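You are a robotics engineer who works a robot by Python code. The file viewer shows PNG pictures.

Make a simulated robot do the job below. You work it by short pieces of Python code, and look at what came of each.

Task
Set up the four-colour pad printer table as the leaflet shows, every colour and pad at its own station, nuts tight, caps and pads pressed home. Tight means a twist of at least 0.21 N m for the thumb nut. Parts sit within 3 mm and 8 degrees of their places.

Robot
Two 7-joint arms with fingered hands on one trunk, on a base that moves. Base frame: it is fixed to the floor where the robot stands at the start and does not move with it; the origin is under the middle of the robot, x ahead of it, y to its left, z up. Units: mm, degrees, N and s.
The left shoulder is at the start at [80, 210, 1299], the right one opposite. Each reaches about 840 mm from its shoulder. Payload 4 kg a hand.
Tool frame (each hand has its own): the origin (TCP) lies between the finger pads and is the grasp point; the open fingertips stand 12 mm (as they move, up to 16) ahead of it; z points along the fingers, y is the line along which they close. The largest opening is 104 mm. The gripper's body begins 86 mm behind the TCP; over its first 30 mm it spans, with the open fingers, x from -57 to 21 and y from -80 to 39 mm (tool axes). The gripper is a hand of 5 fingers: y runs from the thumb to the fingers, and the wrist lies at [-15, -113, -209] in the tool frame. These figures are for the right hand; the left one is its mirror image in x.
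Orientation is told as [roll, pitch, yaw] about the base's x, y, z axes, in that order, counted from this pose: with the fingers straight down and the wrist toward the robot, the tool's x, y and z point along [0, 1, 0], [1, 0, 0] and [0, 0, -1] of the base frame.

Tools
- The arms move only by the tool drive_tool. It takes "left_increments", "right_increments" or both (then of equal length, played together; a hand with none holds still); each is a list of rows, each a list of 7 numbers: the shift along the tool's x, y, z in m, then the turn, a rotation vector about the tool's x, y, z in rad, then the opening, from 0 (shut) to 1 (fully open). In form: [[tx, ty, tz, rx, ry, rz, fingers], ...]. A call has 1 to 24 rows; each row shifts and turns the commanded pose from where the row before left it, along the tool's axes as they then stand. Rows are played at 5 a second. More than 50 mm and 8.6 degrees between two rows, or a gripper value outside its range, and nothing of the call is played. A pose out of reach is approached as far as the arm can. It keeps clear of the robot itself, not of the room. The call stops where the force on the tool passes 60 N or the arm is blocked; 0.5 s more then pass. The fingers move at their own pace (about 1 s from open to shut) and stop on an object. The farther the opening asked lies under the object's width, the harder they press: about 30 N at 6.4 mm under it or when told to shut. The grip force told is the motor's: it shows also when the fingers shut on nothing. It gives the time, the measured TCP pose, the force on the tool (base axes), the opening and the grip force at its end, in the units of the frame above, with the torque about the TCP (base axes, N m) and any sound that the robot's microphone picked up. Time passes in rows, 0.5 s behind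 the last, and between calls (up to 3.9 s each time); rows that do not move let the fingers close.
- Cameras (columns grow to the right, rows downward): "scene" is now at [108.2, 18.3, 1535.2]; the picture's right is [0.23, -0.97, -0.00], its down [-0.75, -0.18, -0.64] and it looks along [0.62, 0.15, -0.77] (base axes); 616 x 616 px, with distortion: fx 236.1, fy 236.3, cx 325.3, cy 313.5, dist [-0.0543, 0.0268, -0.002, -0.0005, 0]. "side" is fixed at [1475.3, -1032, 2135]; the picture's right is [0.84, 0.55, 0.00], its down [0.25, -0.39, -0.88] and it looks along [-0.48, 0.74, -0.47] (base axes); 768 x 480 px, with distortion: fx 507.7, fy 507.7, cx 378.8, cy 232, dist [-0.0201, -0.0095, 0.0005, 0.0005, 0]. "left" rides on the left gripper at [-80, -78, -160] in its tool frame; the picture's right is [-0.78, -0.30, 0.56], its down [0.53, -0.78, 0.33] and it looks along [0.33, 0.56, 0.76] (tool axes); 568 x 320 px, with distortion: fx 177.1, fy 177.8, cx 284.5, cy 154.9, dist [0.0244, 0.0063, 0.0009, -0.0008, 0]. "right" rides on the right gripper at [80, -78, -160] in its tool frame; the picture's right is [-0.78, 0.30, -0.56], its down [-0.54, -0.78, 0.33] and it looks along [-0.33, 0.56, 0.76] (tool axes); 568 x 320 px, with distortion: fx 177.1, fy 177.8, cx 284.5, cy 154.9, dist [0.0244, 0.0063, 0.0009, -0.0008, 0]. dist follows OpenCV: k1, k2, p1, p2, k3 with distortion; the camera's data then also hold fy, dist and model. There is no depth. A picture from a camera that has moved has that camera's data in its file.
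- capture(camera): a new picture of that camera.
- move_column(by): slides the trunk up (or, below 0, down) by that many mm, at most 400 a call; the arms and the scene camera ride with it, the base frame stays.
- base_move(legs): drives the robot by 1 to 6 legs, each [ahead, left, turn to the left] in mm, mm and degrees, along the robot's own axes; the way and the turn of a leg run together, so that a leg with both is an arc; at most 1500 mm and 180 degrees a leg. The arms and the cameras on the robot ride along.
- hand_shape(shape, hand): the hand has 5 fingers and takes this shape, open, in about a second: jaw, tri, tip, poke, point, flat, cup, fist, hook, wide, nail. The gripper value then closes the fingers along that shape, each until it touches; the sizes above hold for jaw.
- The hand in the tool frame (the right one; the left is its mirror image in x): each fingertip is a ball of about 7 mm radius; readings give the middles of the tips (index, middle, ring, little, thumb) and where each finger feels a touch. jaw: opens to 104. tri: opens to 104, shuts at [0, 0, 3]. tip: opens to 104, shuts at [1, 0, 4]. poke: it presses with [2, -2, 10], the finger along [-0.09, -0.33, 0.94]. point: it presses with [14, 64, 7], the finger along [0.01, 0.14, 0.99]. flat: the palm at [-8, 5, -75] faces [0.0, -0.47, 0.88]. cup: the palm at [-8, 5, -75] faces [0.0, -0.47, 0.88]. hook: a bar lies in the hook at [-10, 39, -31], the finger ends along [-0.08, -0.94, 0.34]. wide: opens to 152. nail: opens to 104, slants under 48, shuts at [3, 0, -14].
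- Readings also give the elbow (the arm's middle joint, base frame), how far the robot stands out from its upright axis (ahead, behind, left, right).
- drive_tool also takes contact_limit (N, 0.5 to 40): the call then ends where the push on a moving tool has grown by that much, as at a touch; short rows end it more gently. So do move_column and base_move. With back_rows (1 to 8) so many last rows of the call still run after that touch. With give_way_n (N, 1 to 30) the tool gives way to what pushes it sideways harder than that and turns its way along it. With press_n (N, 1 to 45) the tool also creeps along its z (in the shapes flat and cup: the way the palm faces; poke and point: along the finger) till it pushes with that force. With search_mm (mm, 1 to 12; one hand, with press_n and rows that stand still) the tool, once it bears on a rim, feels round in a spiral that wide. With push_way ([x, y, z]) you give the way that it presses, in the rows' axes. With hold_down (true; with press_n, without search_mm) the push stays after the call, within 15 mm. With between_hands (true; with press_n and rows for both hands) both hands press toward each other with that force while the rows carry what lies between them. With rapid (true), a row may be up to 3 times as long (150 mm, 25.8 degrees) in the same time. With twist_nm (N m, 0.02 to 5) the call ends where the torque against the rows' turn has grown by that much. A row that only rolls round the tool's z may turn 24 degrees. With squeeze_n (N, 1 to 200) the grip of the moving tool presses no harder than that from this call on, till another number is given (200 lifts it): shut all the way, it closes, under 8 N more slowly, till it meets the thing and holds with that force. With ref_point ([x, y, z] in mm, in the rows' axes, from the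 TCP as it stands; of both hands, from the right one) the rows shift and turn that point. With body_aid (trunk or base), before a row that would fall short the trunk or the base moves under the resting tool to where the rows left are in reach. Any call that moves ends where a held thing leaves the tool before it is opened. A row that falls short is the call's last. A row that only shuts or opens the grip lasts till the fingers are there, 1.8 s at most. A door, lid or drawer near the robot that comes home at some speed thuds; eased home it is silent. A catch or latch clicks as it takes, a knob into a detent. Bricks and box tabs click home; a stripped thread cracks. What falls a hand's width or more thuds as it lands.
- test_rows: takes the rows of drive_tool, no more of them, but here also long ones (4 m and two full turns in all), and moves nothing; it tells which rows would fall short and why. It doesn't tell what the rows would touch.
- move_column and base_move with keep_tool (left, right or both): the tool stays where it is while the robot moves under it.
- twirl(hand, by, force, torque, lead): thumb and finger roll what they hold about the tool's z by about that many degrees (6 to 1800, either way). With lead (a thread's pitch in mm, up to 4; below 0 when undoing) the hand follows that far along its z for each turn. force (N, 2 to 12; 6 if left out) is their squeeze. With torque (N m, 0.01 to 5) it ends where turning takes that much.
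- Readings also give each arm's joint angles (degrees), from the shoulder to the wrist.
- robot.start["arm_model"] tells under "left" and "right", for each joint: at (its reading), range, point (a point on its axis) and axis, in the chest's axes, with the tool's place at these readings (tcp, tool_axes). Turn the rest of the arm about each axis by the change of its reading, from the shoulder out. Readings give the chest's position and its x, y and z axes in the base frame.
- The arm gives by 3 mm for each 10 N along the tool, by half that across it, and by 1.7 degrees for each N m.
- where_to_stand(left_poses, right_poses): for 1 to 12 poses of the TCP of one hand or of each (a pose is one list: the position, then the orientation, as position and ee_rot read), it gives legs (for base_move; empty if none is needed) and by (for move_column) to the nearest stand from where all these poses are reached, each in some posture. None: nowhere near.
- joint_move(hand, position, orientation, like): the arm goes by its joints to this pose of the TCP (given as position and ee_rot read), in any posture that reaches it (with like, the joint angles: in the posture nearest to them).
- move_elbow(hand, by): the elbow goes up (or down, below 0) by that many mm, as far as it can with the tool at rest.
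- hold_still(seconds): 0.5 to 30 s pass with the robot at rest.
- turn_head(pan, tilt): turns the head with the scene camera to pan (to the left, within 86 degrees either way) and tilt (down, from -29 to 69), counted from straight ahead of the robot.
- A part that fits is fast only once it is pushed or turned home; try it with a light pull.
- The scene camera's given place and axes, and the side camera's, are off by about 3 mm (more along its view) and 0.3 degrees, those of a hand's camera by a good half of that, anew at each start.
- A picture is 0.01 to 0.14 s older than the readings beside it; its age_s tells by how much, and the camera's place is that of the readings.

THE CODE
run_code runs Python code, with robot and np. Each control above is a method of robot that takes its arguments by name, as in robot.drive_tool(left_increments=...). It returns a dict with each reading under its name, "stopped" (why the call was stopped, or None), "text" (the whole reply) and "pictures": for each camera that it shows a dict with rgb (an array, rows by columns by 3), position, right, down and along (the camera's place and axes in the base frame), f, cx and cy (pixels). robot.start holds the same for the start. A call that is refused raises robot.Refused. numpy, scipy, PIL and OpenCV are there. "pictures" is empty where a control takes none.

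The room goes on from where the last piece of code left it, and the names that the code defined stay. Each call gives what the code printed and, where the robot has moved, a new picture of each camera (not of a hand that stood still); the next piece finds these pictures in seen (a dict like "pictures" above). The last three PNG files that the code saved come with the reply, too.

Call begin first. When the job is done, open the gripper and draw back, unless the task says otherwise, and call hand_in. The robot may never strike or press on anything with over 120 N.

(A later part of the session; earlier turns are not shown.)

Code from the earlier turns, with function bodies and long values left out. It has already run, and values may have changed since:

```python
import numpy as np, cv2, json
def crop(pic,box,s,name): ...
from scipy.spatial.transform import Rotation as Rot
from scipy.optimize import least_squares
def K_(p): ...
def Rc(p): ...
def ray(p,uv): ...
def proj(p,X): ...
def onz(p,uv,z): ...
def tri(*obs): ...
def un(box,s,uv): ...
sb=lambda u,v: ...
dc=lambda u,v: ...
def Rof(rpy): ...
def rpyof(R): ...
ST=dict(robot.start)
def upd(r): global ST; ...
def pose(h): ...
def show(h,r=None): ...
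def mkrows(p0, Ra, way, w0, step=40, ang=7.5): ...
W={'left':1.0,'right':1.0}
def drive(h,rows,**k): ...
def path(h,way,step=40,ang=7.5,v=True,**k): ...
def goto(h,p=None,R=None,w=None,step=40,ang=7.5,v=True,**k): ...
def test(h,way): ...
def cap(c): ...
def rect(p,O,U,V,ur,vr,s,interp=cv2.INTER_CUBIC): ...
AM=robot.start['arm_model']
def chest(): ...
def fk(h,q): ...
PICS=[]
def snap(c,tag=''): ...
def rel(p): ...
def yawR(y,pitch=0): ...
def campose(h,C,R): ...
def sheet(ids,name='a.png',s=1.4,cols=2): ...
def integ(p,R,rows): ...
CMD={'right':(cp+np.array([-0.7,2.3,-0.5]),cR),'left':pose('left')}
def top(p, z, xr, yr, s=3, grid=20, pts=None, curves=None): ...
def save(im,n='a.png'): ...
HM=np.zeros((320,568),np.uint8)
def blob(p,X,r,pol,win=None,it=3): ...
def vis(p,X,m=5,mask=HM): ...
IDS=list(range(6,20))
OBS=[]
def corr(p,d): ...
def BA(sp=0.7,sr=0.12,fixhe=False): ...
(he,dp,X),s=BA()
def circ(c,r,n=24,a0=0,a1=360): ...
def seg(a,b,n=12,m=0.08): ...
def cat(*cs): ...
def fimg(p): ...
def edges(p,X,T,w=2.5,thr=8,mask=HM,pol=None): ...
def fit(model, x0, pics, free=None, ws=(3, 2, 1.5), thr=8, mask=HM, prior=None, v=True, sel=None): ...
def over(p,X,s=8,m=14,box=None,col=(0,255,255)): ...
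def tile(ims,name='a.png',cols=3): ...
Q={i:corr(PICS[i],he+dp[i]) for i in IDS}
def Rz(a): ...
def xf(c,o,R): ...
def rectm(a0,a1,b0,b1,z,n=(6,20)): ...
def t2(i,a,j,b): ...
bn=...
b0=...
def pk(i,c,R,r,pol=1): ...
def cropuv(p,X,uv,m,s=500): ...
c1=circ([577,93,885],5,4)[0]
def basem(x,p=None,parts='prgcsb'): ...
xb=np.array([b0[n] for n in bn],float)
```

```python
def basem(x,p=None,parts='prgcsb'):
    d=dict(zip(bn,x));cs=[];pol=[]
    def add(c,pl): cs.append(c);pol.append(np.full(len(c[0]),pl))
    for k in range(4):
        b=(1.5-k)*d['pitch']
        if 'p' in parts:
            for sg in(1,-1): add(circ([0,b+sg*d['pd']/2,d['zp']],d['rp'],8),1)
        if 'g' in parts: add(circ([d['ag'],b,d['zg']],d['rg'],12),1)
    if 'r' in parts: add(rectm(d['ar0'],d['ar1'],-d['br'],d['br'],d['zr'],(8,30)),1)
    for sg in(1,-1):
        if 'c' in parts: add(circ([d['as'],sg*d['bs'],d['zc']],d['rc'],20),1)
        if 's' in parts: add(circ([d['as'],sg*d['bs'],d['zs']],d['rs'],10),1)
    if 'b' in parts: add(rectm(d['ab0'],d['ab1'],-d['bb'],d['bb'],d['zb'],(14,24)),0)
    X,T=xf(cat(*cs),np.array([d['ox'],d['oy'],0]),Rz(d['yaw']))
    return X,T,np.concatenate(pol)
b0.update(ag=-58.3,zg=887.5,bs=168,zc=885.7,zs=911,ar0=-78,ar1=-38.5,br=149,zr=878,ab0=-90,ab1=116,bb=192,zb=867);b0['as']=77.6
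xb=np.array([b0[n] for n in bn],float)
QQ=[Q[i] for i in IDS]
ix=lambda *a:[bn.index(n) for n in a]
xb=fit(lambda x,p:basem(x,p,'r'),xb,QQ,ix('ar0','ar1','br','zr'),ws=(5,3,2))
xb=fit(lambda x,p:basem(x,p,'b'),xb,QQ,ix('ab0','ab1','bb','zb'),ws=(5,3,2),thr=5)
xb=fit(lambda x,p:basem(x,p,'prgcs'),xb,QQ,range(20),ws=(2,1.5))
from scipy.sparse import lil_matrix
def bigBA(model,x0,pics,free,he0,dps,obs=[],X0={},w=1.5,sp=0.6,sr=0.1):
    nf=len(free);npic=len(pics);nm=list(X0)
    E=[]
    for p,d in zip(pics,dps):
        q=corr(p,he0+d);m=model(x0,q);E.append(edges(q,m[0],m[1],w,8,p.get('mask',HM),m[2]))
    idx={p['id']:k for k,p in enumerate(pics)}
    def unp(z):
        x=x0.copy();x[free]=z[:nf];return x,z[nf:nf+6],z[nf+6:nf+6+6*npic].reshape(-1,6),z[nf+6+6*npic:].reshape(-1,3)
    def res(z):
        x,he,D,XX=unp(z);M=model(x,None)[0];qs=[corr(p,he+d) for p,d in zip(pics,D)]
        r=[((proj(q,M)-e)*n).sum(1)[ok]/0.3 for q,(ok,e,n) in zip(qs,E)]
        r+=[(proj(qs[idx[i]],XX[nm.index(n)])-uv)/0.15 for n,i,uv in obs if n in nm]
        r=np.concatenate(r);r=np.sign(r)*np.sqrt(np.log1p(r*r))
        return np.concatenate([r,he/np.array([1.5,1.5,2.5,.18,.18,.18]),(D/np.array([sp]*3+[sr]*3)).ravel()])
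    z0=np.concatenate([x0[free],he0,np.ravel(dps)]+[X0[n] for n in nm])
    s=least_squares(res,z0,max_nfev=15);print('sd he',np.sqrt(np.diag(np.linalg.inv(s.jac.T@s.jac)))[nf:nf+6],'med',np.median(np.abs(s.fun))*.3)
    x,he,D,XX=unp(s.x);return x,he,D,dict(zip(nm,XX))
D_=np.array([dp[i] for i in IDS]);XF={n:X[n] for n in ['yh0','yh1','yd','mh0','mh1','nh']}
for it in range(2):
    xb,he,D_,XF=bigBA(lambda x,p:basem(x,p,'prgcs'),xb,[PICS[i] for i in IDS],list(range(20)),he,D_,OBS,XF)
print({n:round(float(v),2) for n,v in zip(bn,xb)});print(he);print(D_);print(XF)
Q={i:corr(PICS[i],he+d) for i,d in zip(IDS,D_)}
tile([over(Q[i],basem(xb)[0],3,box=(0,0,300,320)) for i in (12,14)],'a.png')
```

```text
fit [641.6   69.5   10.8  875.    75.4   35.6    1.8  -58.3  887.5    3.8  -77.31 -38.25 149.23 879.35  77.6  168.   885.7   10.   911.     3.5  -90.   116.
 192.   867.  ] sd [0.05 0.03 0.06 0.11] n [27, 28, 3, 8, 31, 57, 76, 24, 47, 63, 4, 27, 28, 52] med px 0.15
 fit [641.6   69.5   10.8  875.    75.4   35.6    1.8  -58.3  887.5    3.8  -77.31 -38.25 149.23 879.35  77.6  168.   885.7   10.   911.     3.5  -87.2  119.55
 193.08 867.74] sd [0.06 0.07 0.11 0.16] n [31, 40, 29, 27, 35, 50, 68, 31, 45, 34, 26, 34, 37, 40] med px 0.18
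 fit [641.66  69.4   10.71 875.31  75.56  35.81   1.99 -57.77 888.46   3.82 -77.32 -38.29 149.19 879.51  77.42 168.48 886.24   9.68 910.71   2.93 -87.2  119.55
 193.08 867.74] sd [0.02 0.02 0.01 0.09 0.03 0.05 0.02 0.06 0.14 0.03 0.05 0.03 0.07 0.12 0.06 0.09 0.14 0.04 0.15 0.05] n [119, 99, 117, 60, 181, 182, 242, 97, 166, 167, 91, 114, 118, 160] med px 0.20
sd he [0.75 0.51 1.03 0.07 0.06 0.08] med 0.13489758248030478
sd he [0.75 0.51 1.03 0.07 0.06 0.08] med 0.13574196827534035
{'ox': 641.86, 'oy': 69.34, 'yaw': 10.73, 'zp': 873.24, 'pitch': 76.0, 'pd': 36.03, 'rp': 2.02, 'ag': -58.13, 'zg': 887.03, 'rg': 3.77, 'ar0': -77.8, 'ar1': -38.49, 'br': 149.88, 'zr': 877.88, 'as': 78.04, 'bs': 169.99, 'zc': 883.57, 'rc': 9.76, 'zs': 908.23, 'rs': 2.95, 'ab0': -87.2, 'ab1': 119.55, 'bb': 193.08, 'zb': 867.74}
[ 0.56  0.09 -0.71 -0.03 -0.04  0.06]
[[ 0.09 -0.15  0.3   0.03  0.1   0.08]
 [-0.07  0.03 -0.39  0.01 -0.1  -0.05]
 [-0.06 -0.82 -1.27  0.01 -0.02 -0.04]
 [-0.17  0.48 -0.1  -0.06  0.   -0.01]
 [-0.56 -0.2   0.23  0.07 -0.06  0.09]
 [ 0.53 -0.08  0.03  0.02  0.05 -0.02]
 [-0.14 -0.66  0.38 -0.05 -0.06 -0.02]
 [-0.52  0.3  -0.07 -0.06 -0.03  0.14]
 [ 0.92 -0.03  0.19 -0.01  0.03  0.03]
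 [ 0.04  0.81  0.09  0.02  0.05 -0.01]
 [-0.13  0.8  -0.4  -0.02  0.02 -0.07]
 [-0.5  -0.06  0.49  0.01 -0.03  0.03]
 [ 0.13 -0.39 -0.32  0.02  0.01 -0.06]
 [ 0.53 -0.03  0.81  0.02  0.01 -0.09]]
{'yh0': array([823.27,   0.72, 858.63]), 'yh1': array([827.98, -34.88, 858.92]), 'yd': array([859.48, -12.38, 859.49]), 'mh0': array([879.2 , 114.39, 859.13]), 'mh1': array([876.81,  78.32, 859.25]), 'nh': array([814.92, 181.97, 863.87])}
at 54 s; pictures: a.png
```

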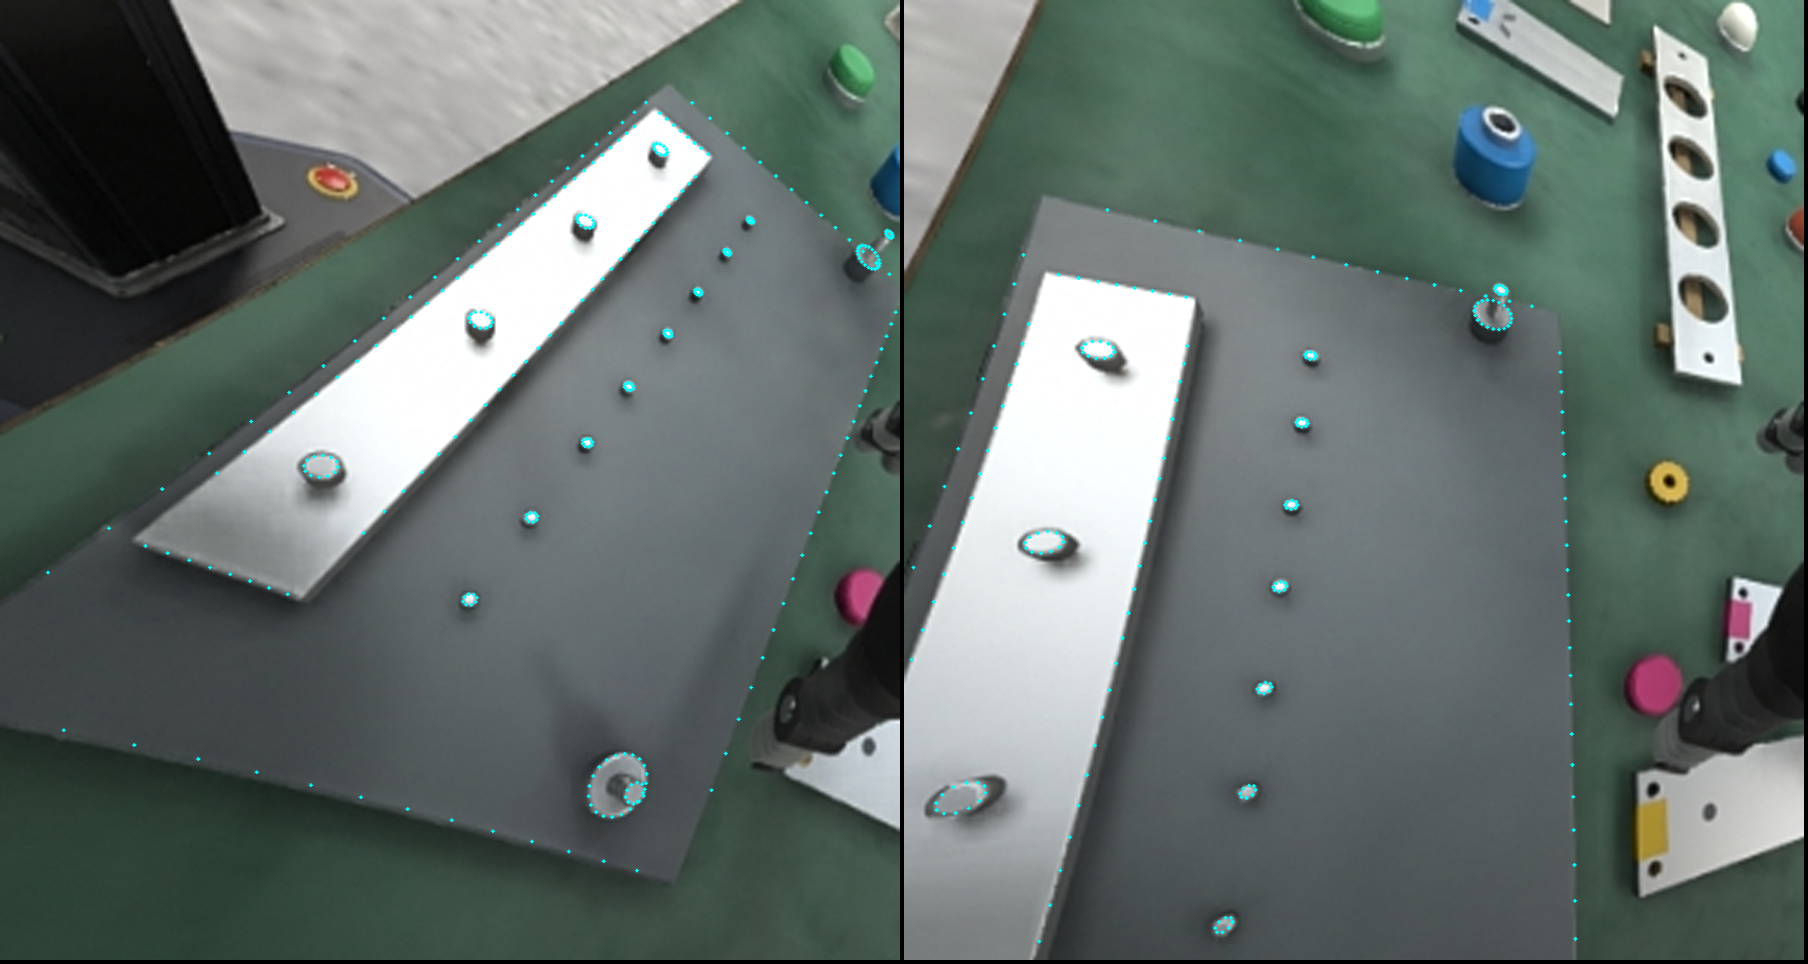

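```python
xb=fit(lambda x,p:basem(x,p,'b'),xb,[Q[i] for i in IDS],ix('ab0','ab1','bb','zb'),ws=(2,1.5),thr=5)
HE={'right':he.copy(),'left':np.zeros(6)}
B=dict(zip(bn,xb));BR=Rz(B['yaw']);BO=np.array([B['ox'],B['oy'],0]);BY=B['yaw']
def bw(a,b,z): return BO+BR@np.array([a,b,z],float)
def wb(p): return BR.T@(np.array(p)-BO)
def drive(h,rows,**k):
    r=upd(robot.drive_tool(**{h+'_increments':rows},**k)); W[h]=rows[-1][6]
    if r['stopped'] or any(a in k for a in('press_n','give_way_n')): CMD[h]=pose(h)
    else: CMD[h]=integ(*CMD[h],rows)
    return r
def path(h,way,step=40,ang=7.5,v=True,chk=True,**k):
    p,R=CMD[h];rows=mkrows(p,R,way,W[h],step,ang)
    for i in range(0,len(rows),24):
        if chk:
            t=robot.test_rows(**{h+'_increments':rows[i:i+24]})['text']
            if 'every row' not in t: raise Exception(t)
        r=drive(h,rows[i:i+24],**k)
        if r['stopped']: break
    if v: show(h,r);print('    meas-cmd',pose(h)[0]-CMD[h][0],Rot.from_matrix(pose(h)[1]@CMD[h][1].T).as_rotvec(degrees=True),'q',r[h+'_joint angles'],'elb',r[h+'_elbow'])
    return r
def goto(h,p=None,R=None,w=None,step=40,ang=7.5,v=True,**k):
    p0,Ra=CMD[h]
    return path(h,[(p0 if p is None else p,Ra if R is None else R,w)],step,ang,v,**k)
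def rel_(h,d,**k): return goto(h,CMD[h][0]+np.array(d,float),**k)
def test(h,way):
    p,R=CMD[h];rows=mkrows(p,R,way,W[h],400,60)
    r=robot.test_rows(**{h+'_increments':rows});print(r['text']);return r
def grip(h,mm,n=1,**k): return drive(h,[[0,0,0,0,0,0,float(np.clip(mm/104,0,1))]]*n,**k)
def shape(h,s): r=upd(robot.hand_shape(shape=s,hand=h));W[h]=1.0;return r
def cs(c):
    p=snap(c);p['cp'],p['cR']=CMD.get(c,(None,None));p['tips']=ST.get(c+'_fingertips');q=corr(p,HE[c]) if c in HE else p;return q
ims=[]
for sh in ['tri','tip','nail']:
    shape('right',sh)
    for mm in (62,52,40,28):
        r=grip('right',mm,2);print(sh,mm,r['right_width'],r['right_fingertips'])
        if mm in(52,28):
            p=cs('right');ims.append(over(p,p['tp']+np.array(r['right_fingertips'])@p['tR'].T,4,box=(230,110,380,250)))
tile(ims,cols=3);print(r['text'])
```

```text
fit [641.86  69.34  10.73 873.24  76.    36.03   2.02 -58.13 887.03   3.77 -77.8  -38.49 149.88 877.88  78.04 169.99 883.57   9.76 908.23   2.95 -87.73 120.11
 193.98 866.  ] sd [0.05 0.07 0.1  0.14] n [31, 40, 28, 27, 34, 50, 65, 31, 45, 33, 28, 32, 37, 40] med px 0.14
tri 62 61.8 [[9.2, 38.0, 3.6], [-8.9, 38.2, 4.6], [-24.8, -7.0, -55.0], [-35.5, -7.6, -62.6], [-0.3, -38.3, 2.2]]
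tri 52 51.5 [[8.9, 32.7, 4.0], [-9.0, 33.0, 4.3], [-24.8, -7.0, -55.0], [-35.5, -7.6, -62.6], [-0.6, -33.5, 2.1]]
tri 40 39.8 [[8.9, 26.7, 4.0], [-9.1, 26.2, 4.4], [-24.9, -7.5, -55.9], [-36.7, -7.8, -60.9], [-0.1, -27.0, 3.8]]
tri 28 25.3 [[8.2, 21.1, 3.8], [-8.8, 21.3, 3.8], [-24.9, -7.5, -55.9], [-36.3, -8.1, -62.3], [0.7, -21.5, 3.1]]
tip 62 60.5 [[-0.4, 37.8, 4.0], [-8.8, -2.7, -47.4], [-25.1, -7.1, -54.6], [-36.9, -8.3, -60.9], [0.2, -39.0, 2.3]]
tip 52 51.5 [[-0.3, 33.4, 4.4], [-9.5, -4.1, -46.7], [-25.1, -7.1, -54.6], [-35.4, -8.8, -61.4], [0.5, -34.0, 3.0]]
tip 40 39.4 [[-0.6, 27.7, 3.5], [-9.5, -4.1, -46.7], [-25.1, -7.1, -54.6], [-36.2, -8.6, -61.4], [0.3, -27.4, 3.5]]
tip 28 27.3 [[0.6, 21.1, 3.2], [-9.5, -4.1, -46.7], [-25.1, -8.3, -54.6], [-36.3, -8.7, -60.9], [-0.2, -22.4, 3.6]]
nail 62 61.6 [[0.1, 38.2, -4.0], [-9.5, -4.1, -46.7], [-25.4, -7.0, -54.9], [-35.5, -8.2, -61.0], [-0.8, -38.6, -3.7]]
nail 52 52.5 [[0.3, 32.9, -11.4], [-9.5, -4.1, -46.7], [-25.4, -7.0, -54.9], [-36.7, -8.0, -61.6], [0.1, -34.1, -11.2]]
nail 40 37.7 [[2.3, 24.1, -14.4], [-8.3, -4.2, -47.9], [-24.5, -7.4, -56.3], [-37.4, -7.6, -61.5], [1.3, -24.9, -15.0]]
nail 28 27.3 [[2.4, 20.4, -12.4], [-9.6, -4.2, -47.5], [-25.3, -7.1, -55.2], [-35.8, -7.3, -61.1], [1.8, -21.0, -14.7]]
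time: 75.5
left_position: [585.9, 431.5, 1149.6]
left_ee_rot: [-0.1, 0.0, 7.1]
left_force: [0.7, -0.3, -0.1]
left_mean force: [0.08, -0.04, -0.22]
left_moment: [0.02, 0.0, 0.0]
left_width: 96.4
left_grip_force: 0.0
left_shape: jaw
left_fingertips: [[-6.7, 58.9, 3.2], [11.1, 58.8, 4.2], [26.1, 60.4, -0.3], [43.9, 56.6, -18.2], [0.5, -58.5, 2.1]]
left_joint angles: [46.2, 57.1, -47.1, 124.3, 43.5, -115.4, 36.8]
left_elbow: [370.7, 590.4, 1121.5]
right_position: [710.4, -24.2, 980.0]
right_ee_rot: [-0.1, 0.0, 9.9]
right_force: [-0.3, 0.1, 1.6]
right_mean force: [0.12, -0.02, 0.15]
right_moment: [0.02, 0.04, 0.02]
right_width: 27.3
right_grip_force: 0.0
right_shape: nail
right_fingertips: [[2.4, 20.4, -12.4], [-9.6, -4.2, -47.5], [-25.3, -7.1, -55.2], [-35.8, -7.3, -61.1], [1.8, -21.0, -14.7]]
right_joint angles: [-26.0, 24.2, 47.1, 105.6, -1.8, -88.4, -27.1]
right_elbow: [372.9, 41.7, 1017.7]
right joints allow a turn about the tool's z of: [200.0, -60.0]
trunk travel left (down, up): [-673.0, 167.0]
robot x, y, heading: [183.6, 168.4, 7.0]
stands out: [563.0, 270.0, 471.0, 323.0]
chest position: [185.0, 167.7, 1298.1]
chest axes: [[0.9925, 0.1218, -0.0023], [-0.1218, 0.9926, -0.0005], [0.0022, 0.0007, 1.0]]
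head pan, tilt: [0.1, 55.0]
at 76 s; pictures: scene, right, side, a.png
```

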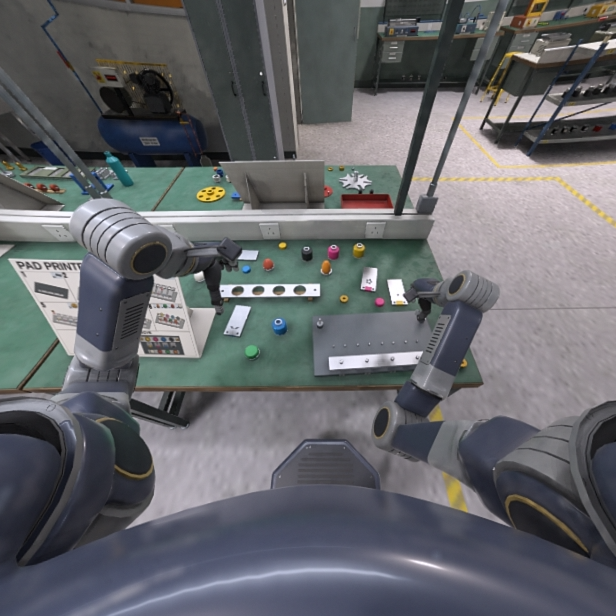

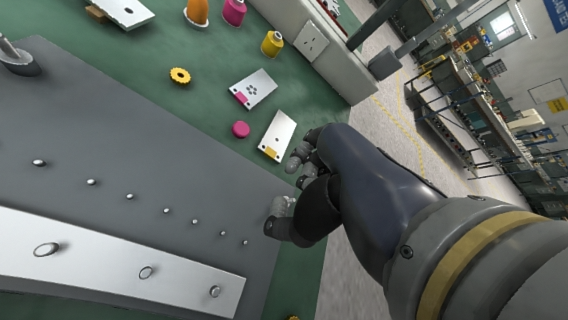

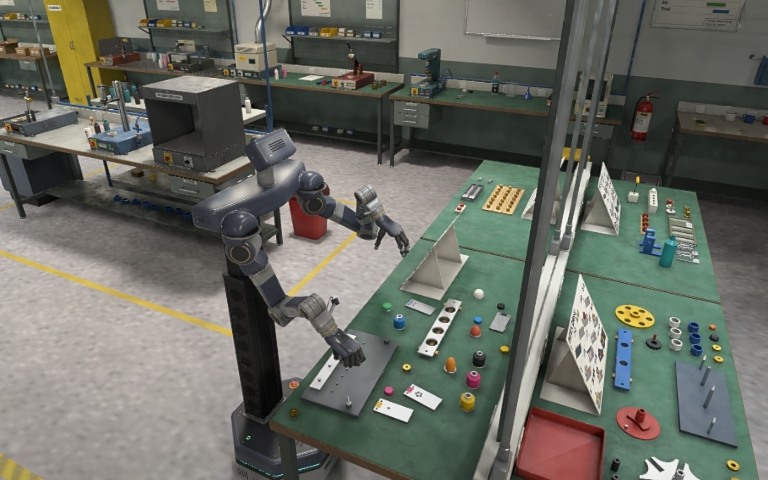

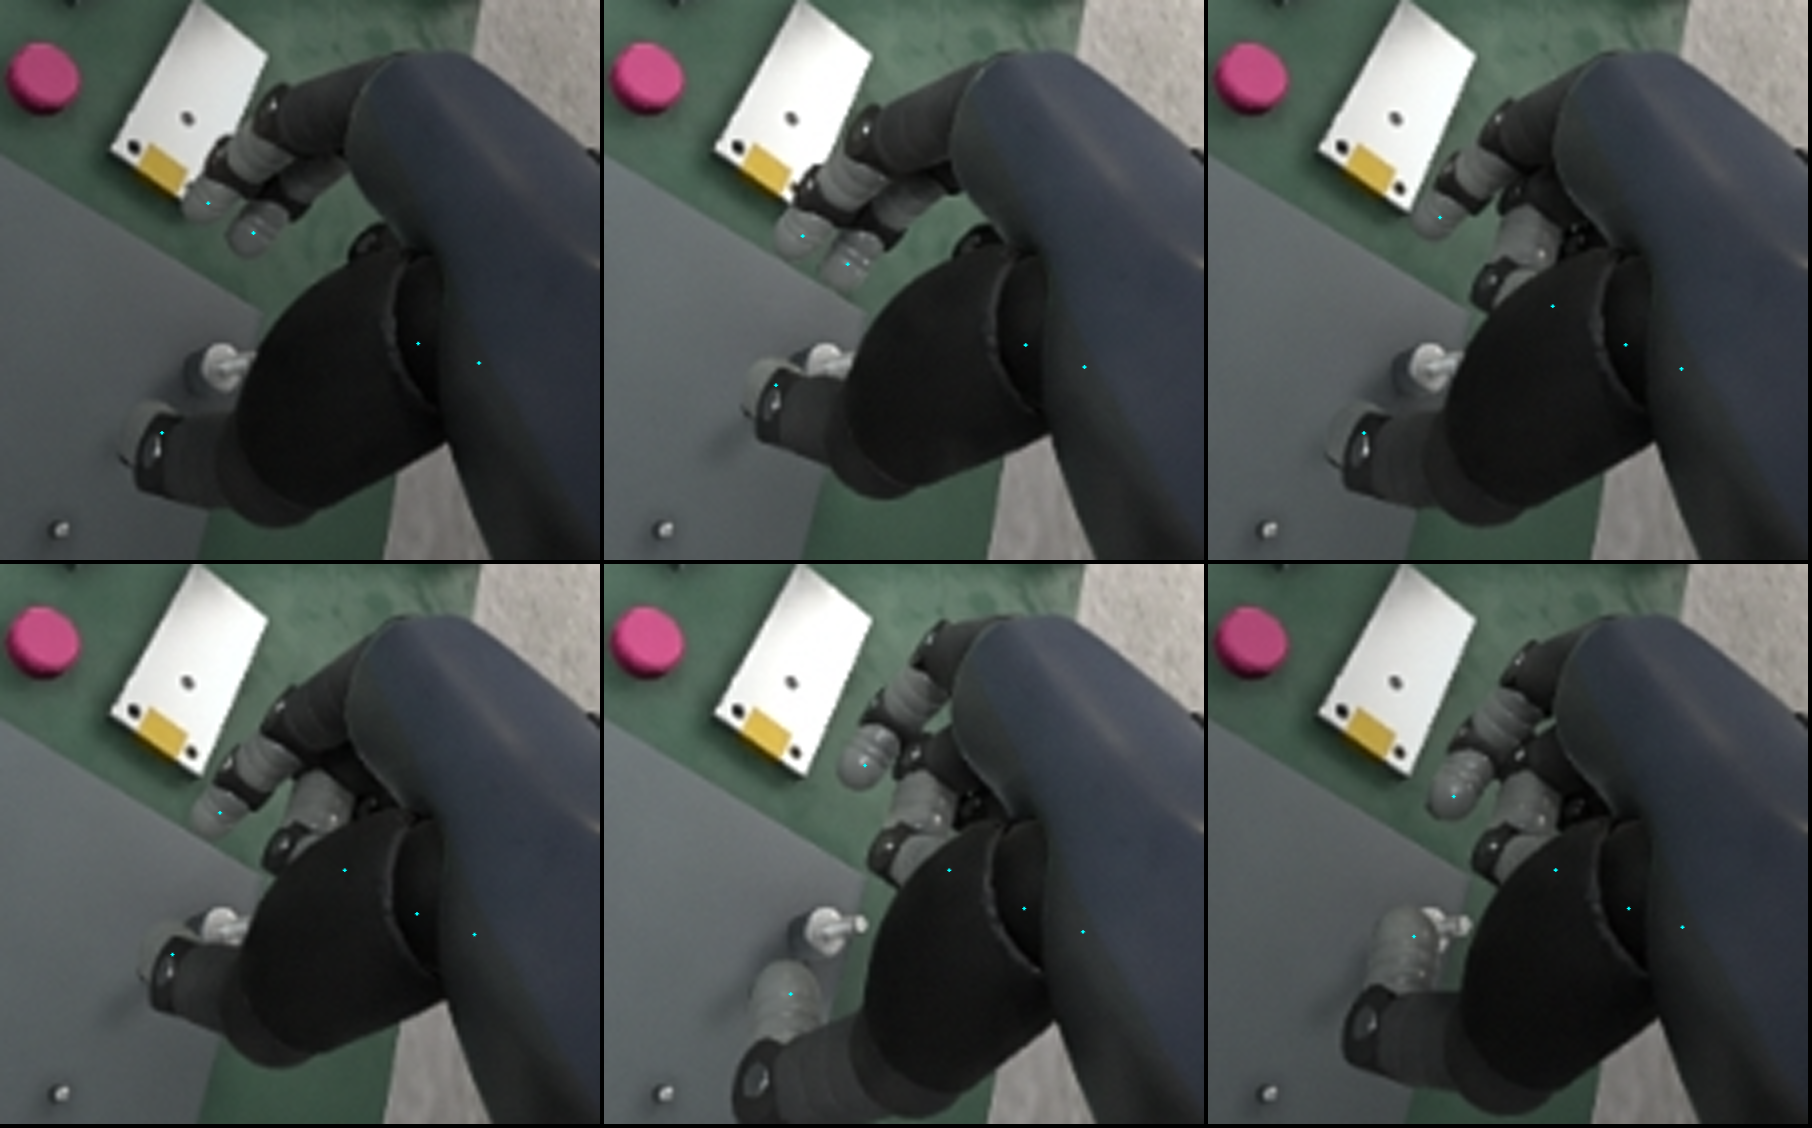

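```python
def rr(x,y,z):
    a=ST['robot x, y, heading'];return np.array([a[0],a[1],0])+Rz(a[2])@np.array([x,y,z],float)
def hd(): return ST['robot x, y, heading'][2]
TO=np.array([532,-191,0.]);TR=Rz(7.2)
def uvz(p): return TR.T@(np.array(p,float)-TO)
def tw(u,v,z): return TO+TR@np.array([u,v,z],float)
shape('right','tri')
CMD['left']=pose('left')
r=path('left',[(rr(380,330,1220),yawR(hd()+15,-15),None),(rr(270,560,1240),yawR(hd()+55,-20),None),(rr(20,680,1220),yawR(hd()+95,-20),None)])
PL=dict(L0=-7.5,L1=104.5,w=26.,rh=2.6,t=5.)
def plate_local(L0,L1,w,rh,tab=True):
    cs_=[rectm(L0,L1,-w,w,0,(22,12)),circ([0,18,0],rh,10),circ([0,-18,0],rh,10)]
    pol=[np.ones(68),-np.ones(10),-np.ones(10)]
    X,T=cat(*cs_);pol=np.concatenate(pol)
    k=~((np.abs(X[:,0]-L0)<1e-6)&(np.abs(X[:,1])<14))
    return X[k],T[k],pol[k]
def platem(x,p=None):
    X,T,pol=plate_local(*x[4:8]);X,T=xf((X,T),x[:3],Rz(x[3]));return X,T,pol
def pinit(h0,h1):
    c=(h0+h1)/2;d=h0-h1;return [*c,np.degrees(np.arctan2(-d[0],d[1])),-8,108,26,2.7]
QQ=[Q[i] for i in IDS]
xy_=fit(platem,pinit(XF['yh0'],XF['yh1']),QQ)
xm_=fit(platem,pinit(XF['mh0'],XF['mh1']),QQ)
tile([over(Q[i],platem(x)[0],550) for x,i in [(xy_,7),(xy_,14),(xy_,17),(xm_,7),(xm_,17),(xm_,19)]])
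```

```text
left p [119.9, 849.3, 1219.3] rot [0.1, -19.6, 101.8] F [-0.2, -0.2, 0.3] M [0.03, 0.03, 0.02] w 96.4 g 0.1 stop: None
    meas-cmd [-0.68  3.53 -0.7 ] [-0.41  0.01 -0.17] q [91.9, 50.9, 11.4, 110.3, -1.3, -104.1, -10.1] elb [205.9, 603.5, 1092.6]
Traceback (most recent call last):
  File "code18", line 23, in <module>
    xy_=fit(platem,pinit(XF['yh0'],XF['yh1']),QQ)
  File "code13", line 49, in fit
    s=least_squares(res,x[free],loss='cauchy',max_nfev=30);x[free]=s.x
  File "code13", line 46, in res
    r=[((proj(p,model(y,p)[0])-e)*n).sum(1)[ok]/0.25 for p,(ok,e,n) in zip(pics,E)]
         ~~~~~~~~~~~~~~~~~~~~~^~
ValueError: operands could not be broadcast together with shapes (88,2) (80,2)
at 83 s; pictures: scene, right, left, side
```

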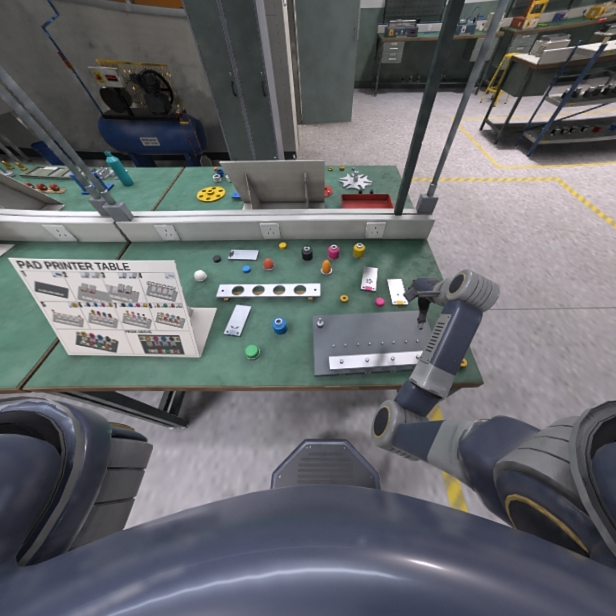

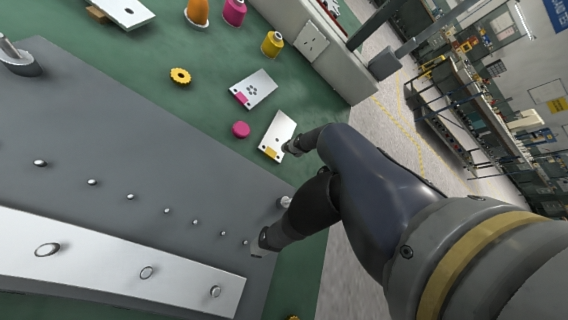

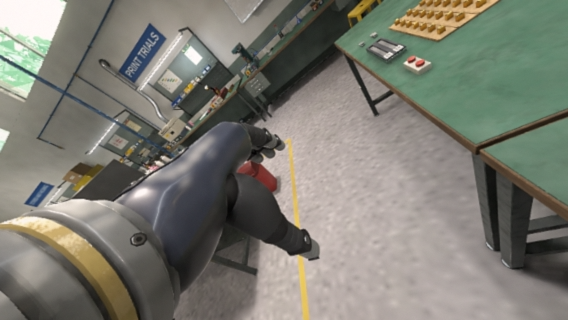

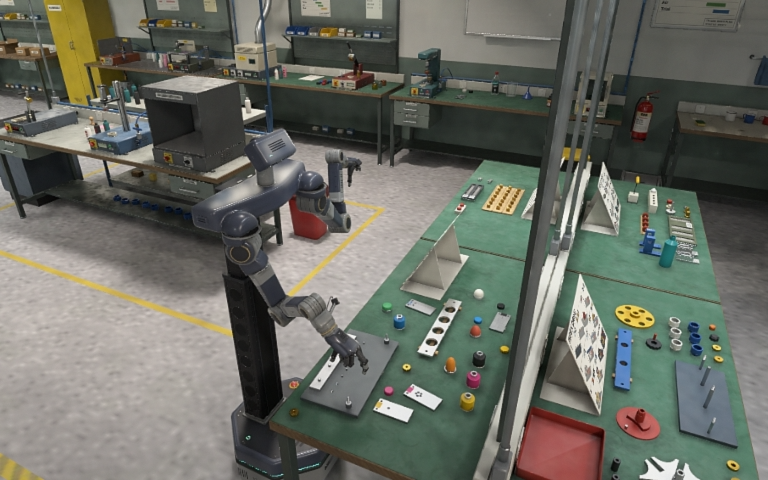

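```python
def plate_local(L0,L1,w,rh):
    cs_=[seg([L0,-w,0],[L1,-w,0],22),seg([L1,-w,0],[L1,w,0],12),seg([L1,w,0],[L0,w,0],22),seg([L0,w,0],[L0,13,0],4,.2),seg([L0,-13,0],[L0,-w,0],4,.2),circ([0,18,0],rh,10),circ([0,-18,0],rh,10)]
    X,T=cat(*cs_);return X,T,np.r_[np.ones(64),-np.ones(20)]
xy_=fit(platem,pinit(XF['yh0'],XF['yh1']),QQ)
xm_=fit(platem,pinit(XF['mh0'],XF['mh1']),QQ)
tile([over(Q[i],platem(x)[0],550) for x,i in [(xy_,7),(xy_,14),(xy_,17),(xm_,7),(xm_,17),(xm_,19)]])
```

```text
fit [825.63 -17.15 858.79   7.94  -8.82 110.92  27.74   3.3 ] sd [0.09 0.05 0.1  0.05 0.1  0.11 0.03 0.05] n [66, 84, 2, 39, 0, 38, 43, 0, 61, 51, 84, 84, 84, 71] med px 0.07
 fit [878.27  96.33 858.87  -3.6   -8.98 110.98  27.68   3.3 ] sd [0.11 0.04 0.11 0.05 0.11 0.13 0.03 0.05] n [84, 84, 38, 36, 23, 57, 12, 0, 20, 84, 84, 78, 84, 84] med px 0.09
at 83 s; pictures: a.png
```

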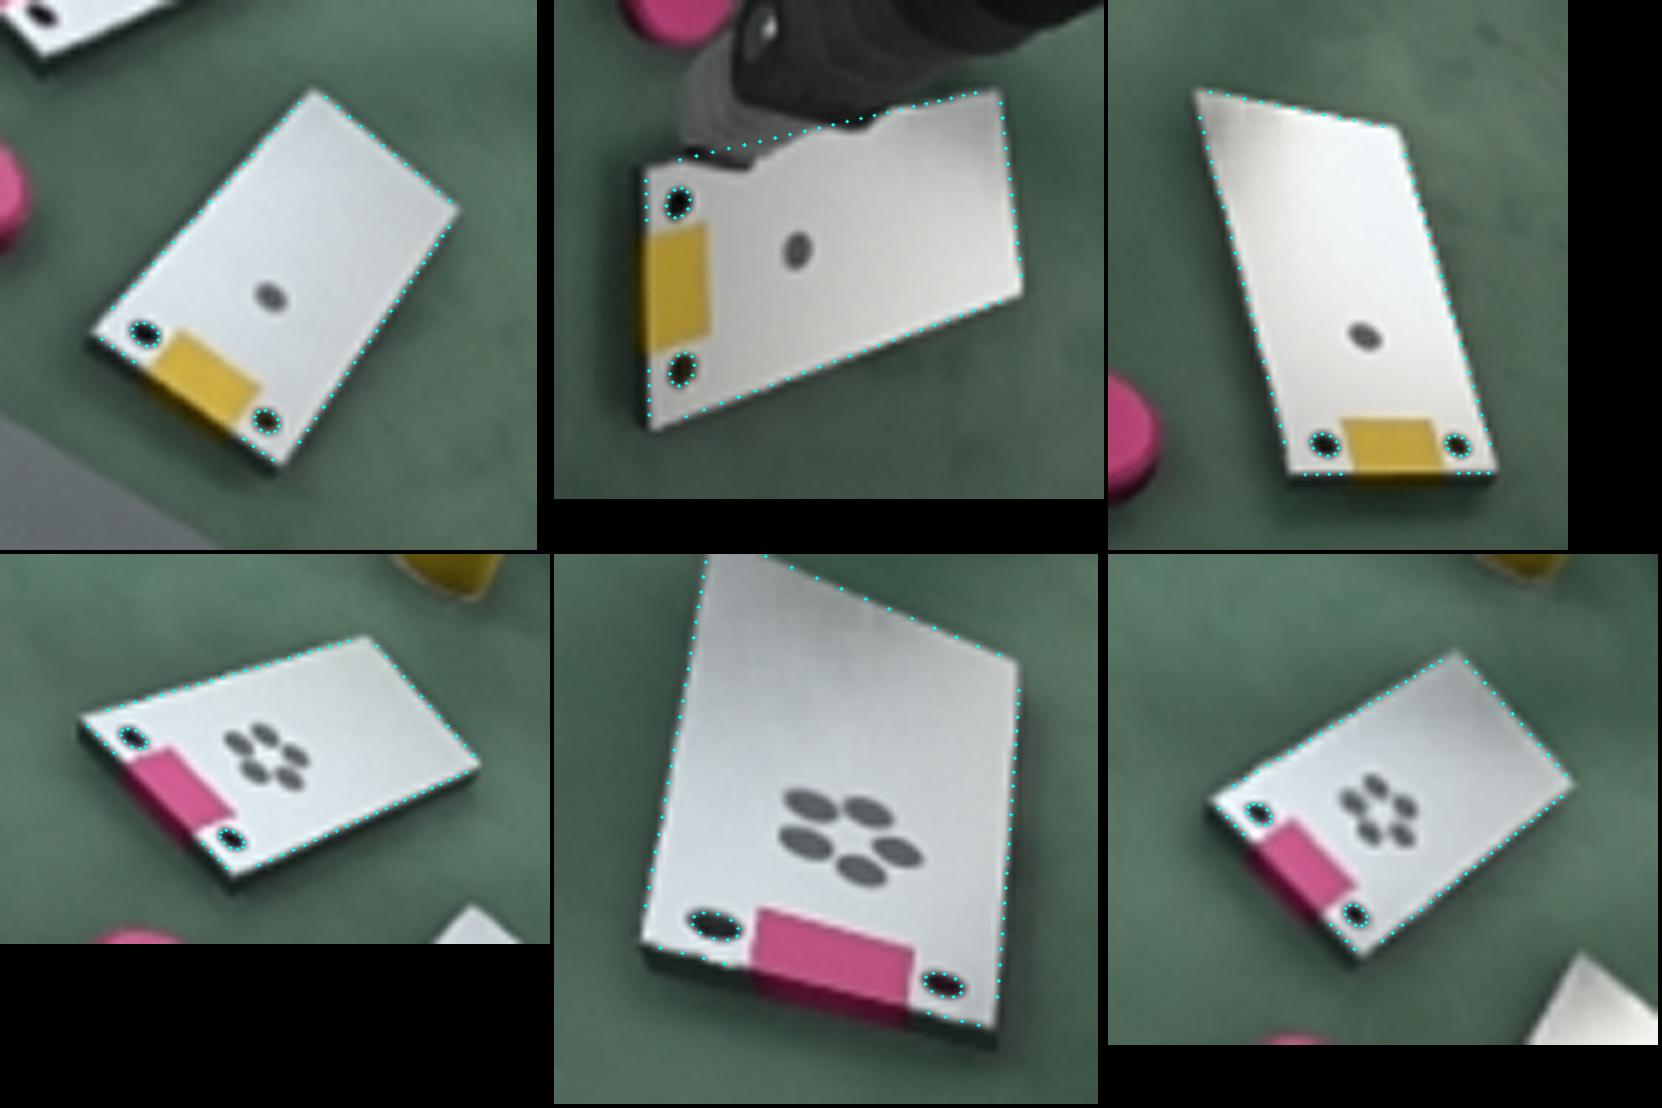

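```python
def botm(x,p): return xf(cat(seg([-9,27,-x[4]],[-9,13,-x[4]],5),seg([-9,11,-x[4]],[-9,-11,-x[4]],10),seg([-9,-13,-x[4]],[-9,-27,-x[4]],5)),x[:3],Rz(x[3]))
fit(botm,[*xm_[:4],6],[Q[i] for i in(6,7,17,18,19,15,16)],[4],ws=(1.2,1),thr=5)
fit(botm,[*xy_[:4],6],[Q[i] for i in(6,7,17,18,19,15,16)],[4],ws=(1.2,1),thr=5)
def bmove(legs,**k):
    a=list(ST['robot x, y, heading'])
    r=upd(robot.base_move(legs=legs,**k));print('base',r['robot x, y, heading'],uvz([*r['robot x, y, heading'][:2],0])[:2],r['stopped'])
    for h in('left','right'): CMD[h]=pose(h)
    return r
def bto(u,v,**k):
    a=ST['robot x, y, heading'];d=Rz(a[2]).T@(tw(u,v,0)-np.array([a[0],a[1],0]))
    return bmove([[float(d[0]),float(d[1]),float(7.2-a[2])]],**k)
r=goto('right',[700,-20,1010],yawR(55),w=0.7)
r=bto(-125,400)
gy=xy_[:3]+Rz(xy_[3])@[51,0,0];print(gy)
test('right',[([gy[0],gy[1],960],yawR(98),None),([gy[0],gy[1],864],yawR(98),None),(bw(51,114,940),yawR(100.7),None),(bw(51,114,876),yawR(100.7),None),(bw(51,-114,876),yawR(100.7),None)])
```

```text
fit [878.27  96.33 858.87  -3.6    8.75] sd [0.08] n [20, 20, 20, 18, 20, 20, 20] med px 0.12
numpy/_core/fromnumeric.py:3860: RuntimeWarning: Mean of empty slice.
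  return _methods._mean(a, axis=axis, dtype=dtype,
numpy/_core/_methods.py:144: RuntimeWarning: invalid value encountered in scalar divide
  ret = ret.dtype.type(ret / rcount)
 fit [825.63 -17.15 858.79   7.94   6.  ] sd [0.] n [0, 0, 0, 0, 0, 0, 0] med px nan
right p [699.4, -20.7, 1010.3] rot [0.1, -0.2, 54.9] F [-0.7, 0.0, 0.3] M [0.02, -0.02, 0.01] w 73.3 g 0.0 stop: None
    meas-cmd [-0.6 -0.7  0.3] [ 0.22 -0.03 -0.1 ] q [-7.8, 36.8, 40.7, 94.8, 14.3, -114.2, -69.5] elb [445.0, 26.0, 1050.6]
base [354.2, 184.9, 7.2] [-129.29  395.22] None
[876.14 -10.11 858.79]
every row is in reach
right fingertips at the last pose, as now bent (base frame): [[697.0, 8.0, 872.0], [715.0, 12.0, 872.0], [740.0, -35.0, 931.0], [752.0, -33.0, 938.0], [722.0, -75.0, 872.0]]
at 89 s; pictures: scene, right, left, side
```

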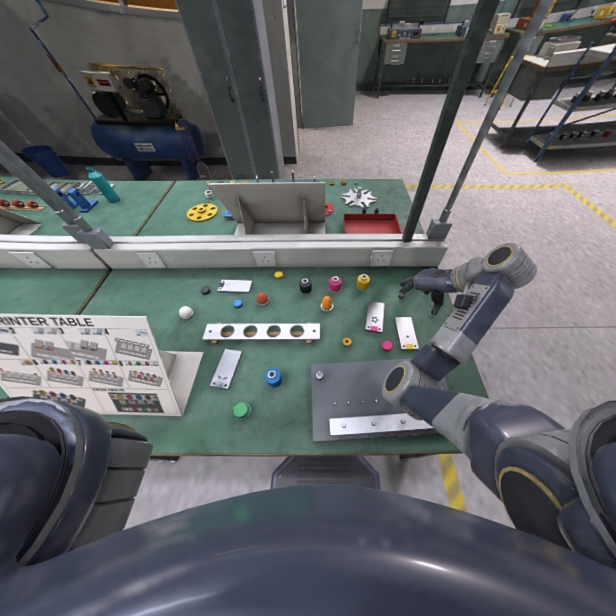

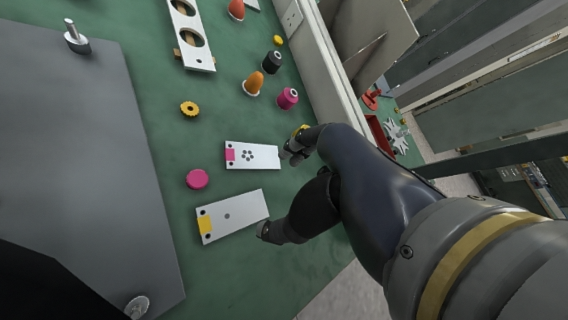

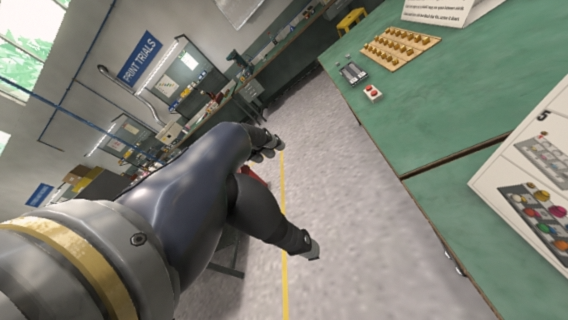

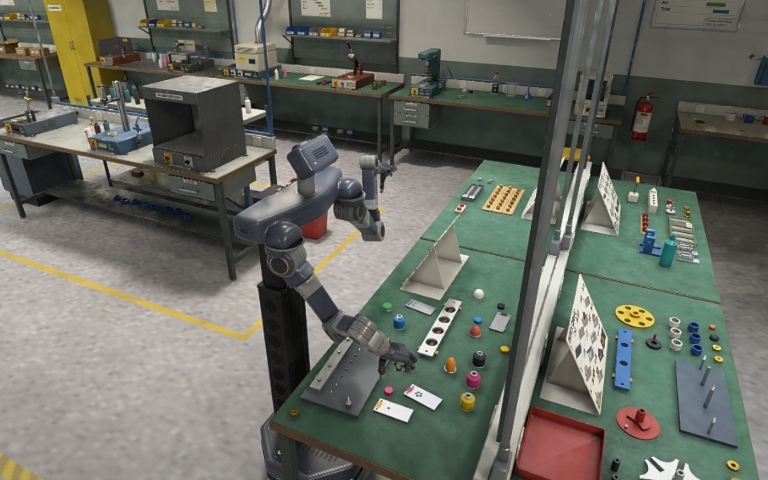

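```python
def ik(h,p,R,sw,q0=None,ch=None):
    # sw: elbow swivel in degrees, 0 = straight down, + = outward
    c,A=ch or chest();pl=A.T@(np.array(p)-c);Rl=A.T@R;sg=1 if h=='left' else -1
    lo,hi=np.array(AM[h]['range']).T
    def res(q):
        t,Rt,pts,ax=fk(h,q);s=swv(h,pts)
        return np.r_[t-pl,200*Rot.from_matrix(Rt@Rl.T).as_rotvec(),((s-sw+180)%360-180)*1.0]
    best=None
    for q in ([q0] if q0 is not None else [[10,40,-20,90,0,-80,0],[40,50,-60,90,30,-80,-40],[-30,40,40,90,0,-80,0]]):
        s=least_squares(res,np.clip(q,lo+1,hi-1),bounds=(lo,hi),max_nfev=40)
        if best is None or s.cost<best.cost: best=s
        if best.cost<0.01: break
    q=best.x;return q,np.sqrt(2*best.cost),min((q-lo).min(),(hi-q).min()),c+A@fk(h,q)[2][3]
def swv(h,pts):
    sg=1 if h=='left' else -1
    d=pts[5]-pts[1];d/=np.linalg.norm(d);e=pts[3]-pts[1];e=e-d*(e@d)
    dn=np.array([0,0,-1.]);dn=dn-d*(dn@d);dn/=np.linalg.norm(dn);o=np.cross(d,dn)*sg
    return np.degrees(np.arctan2(e@o,e@dn))
print(swv('right',fk('right',ST['right_joint angles'])[2]))
for nm,p,y in [('pickY',[876,-10,862],98),('st1',bw(51,114,880),100.7),('st4',bw(51,-114,880),100.7)]:
    for sw in(-40,0,30,60,90):
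        q,e,m,el=ik('right',p,yawR(y),sw);print(nm,sw,q.round(0),round(e,1),round(m),el.round())
```

```text
-23.564258749800217
pickY -40 [  -3.   45.   55.   55.   -6. -109. -125.] 0.0 6 [ 656.   45. 1078.]
pickY 0 [  21.   36.   -0.   55.   35. -104. -107.] 0.0 11 [ 616.  -48. 1046.]
pickY 30 [ 42.  41. -43.  55.  63. -94. -98.] 0.0 21 [ 606. -126. 1064.]
pickY 60 [ 51.  53. -76.  55.  90. -80. -95.] 0.0 35 [ 617. -187. 1116.]
pickY 90 [  51.   67. -103.   55.  118.  -67.  -99.] 0.0 44 [ 645. -215. 1185.]
st1 -40 [  89.  -31.  -76.  104.    6. -107. -104.] 0.0 8 [ 416.  146. 1045.]
st1 0 [-13.  -1.  -0. 104.  37. -95. -74.] 0.0 20 [437. -16. 999.]
st1 30 [  69.   23. -101.  104.   54.  -78.  -58.] 0.0 37 [ 499. -126. 1026.]
st1 60 [  58.   46. -110.  104.   68.  -58.  -46.] 0.0 37 [ 584. -192. 1097.]
st1 90 [  46.   67. -122.  104.   81.  -35.  -37.] 0.0 25 [ 668. -197. 1194.]
st4 -40 [  -4.    6.   37.   97.   29. -115. -115.] 46.1 0 [471.   6. 999.]
st4 0 [  72.   12.  -47.   94.   46. -115. -105.] 12.1 0 [ 468.  -60. 1003.]
st4 30 [  90.   25.  -77.   93.   62. -105.  -96.] 0.0 10 [ 455. -135. 1026.]
st4 60 [ 91.  47. -99.  93.  84. -84. -89.] 0.0 16 [ 462. -231. 1098.]
st4 90 [  84.   68. -116.   93.  105.  -63.  -91.] 0.0 23 [ 507. -286. 1195.]
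at 89 s; pictures: none, as the robot has not moved
```

```python
def jmove(h,p,R,sw):
    q,e,m,el=ik(h,p,R,sw,ST[h+'_joint angles'])
    if e>1: q,e,m,el=ik(h,p,R,sw)
    print('like',q.round(),round(e,1),round(m))
    r=upd(robot.joint_move(hand=h,position=[float(v) for v in p],orientation=[float(v) for v in rpyof(R)],like=[float(v) for v in q]))
    CMD[h]=(np.array(p,float),R) if not r['stopped'] else pose(h)
    show(h,r);print(r[h+'_joint angles'],r[h+'_elbow'],'sw',swv(h,fk(h,r[h+'_joint angles'])[2]));return r
yy=xy_[3]+90
r=jmove('right',[gy[0],gy[1],1010],yawR(yy),55)
p1=cs('right')
r=goto('right',[gy[0],gy[1],930],w=70/104)
p2=cs('right')
HT=np.zeros((320,568),np.uint8)
cv2.fillPoly(HT,[np.array([(274,150),(290,128),(345,118),(392,153),(440,195),(568,210),(568,320),(383,320),(378,280),(343,237),(335,220),(296,250),(254,243),(252,208),(285,205),(303,176),(283,178)])],1)
PLG=[-8.9,111,27.7,3.3]
for p in(p1,p2): fit(platem,[*xy_[:4],*PLG],[p],[0,1,2,3],mask=HT);fit(platem,[*xy_[:4],*PLG],[p],[0,1,3],mask=HT)
tile([over(p,platem(xy_)[0],700,m=30) for p in(p1,p2)])
```

```text
like [ 53.  62. -66.  70.  92. -95. -78.] 0.0 20
right p [875.1, -11.1, 1009.5] rot [0.2, 0.2, 97.9] F [0.8, -0.1, 0.5] M [-0.03, -0.01, 0.02] w 73.3 g 0.1 stop: None
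[52.9, 60.3, -62.5, 71.2, 89.1, -96.8, -77.8] [626.5, -205.3, 1140.9] sw 51.34226393660285
right p [876.0, -9.5, 929.1] rot [0.2, 0.2, 97.9] F [-0.5, -0.5, -0.5] M [0.0, -0.01, 0.01] w 71.3 g 0.0 stop: None
    meas-cmd [-0.14  0.61 -0.9 ] [-0.23  0.17 -0.04] q [52.5, 53.6, -66.2, 64.8, 84.3, -90.3, -86.4] elb [615.0, -192.2, 1114.1]
 fit [824.38 -17.1  859.     8.03  -8.9  111.    27.7    3.3 ] sd [0.13 0.2  0.73 0.1 ] n [73] med px 0.06
 fit [824.38 -17.06 858.79   8.03  -8.9  111.    27.7    3.3 ] sd [0.12 0.1  0.1 ] n [73] med px 0.07
 fit [825.5  -18.03 859.99   7.77  -8.9  111.    27.7    3.3 ] sd [0.11 0.19 0.52 0.11] n [64] med px 0.06
 fit [825.56 -17.64 858.79   7.83  -8.9  111.    27.7    3.3 ] sd [0.1  0.1  0.12] n [64] med px 0.07
at 97 s; pictures: scene, right, side, a.png
```

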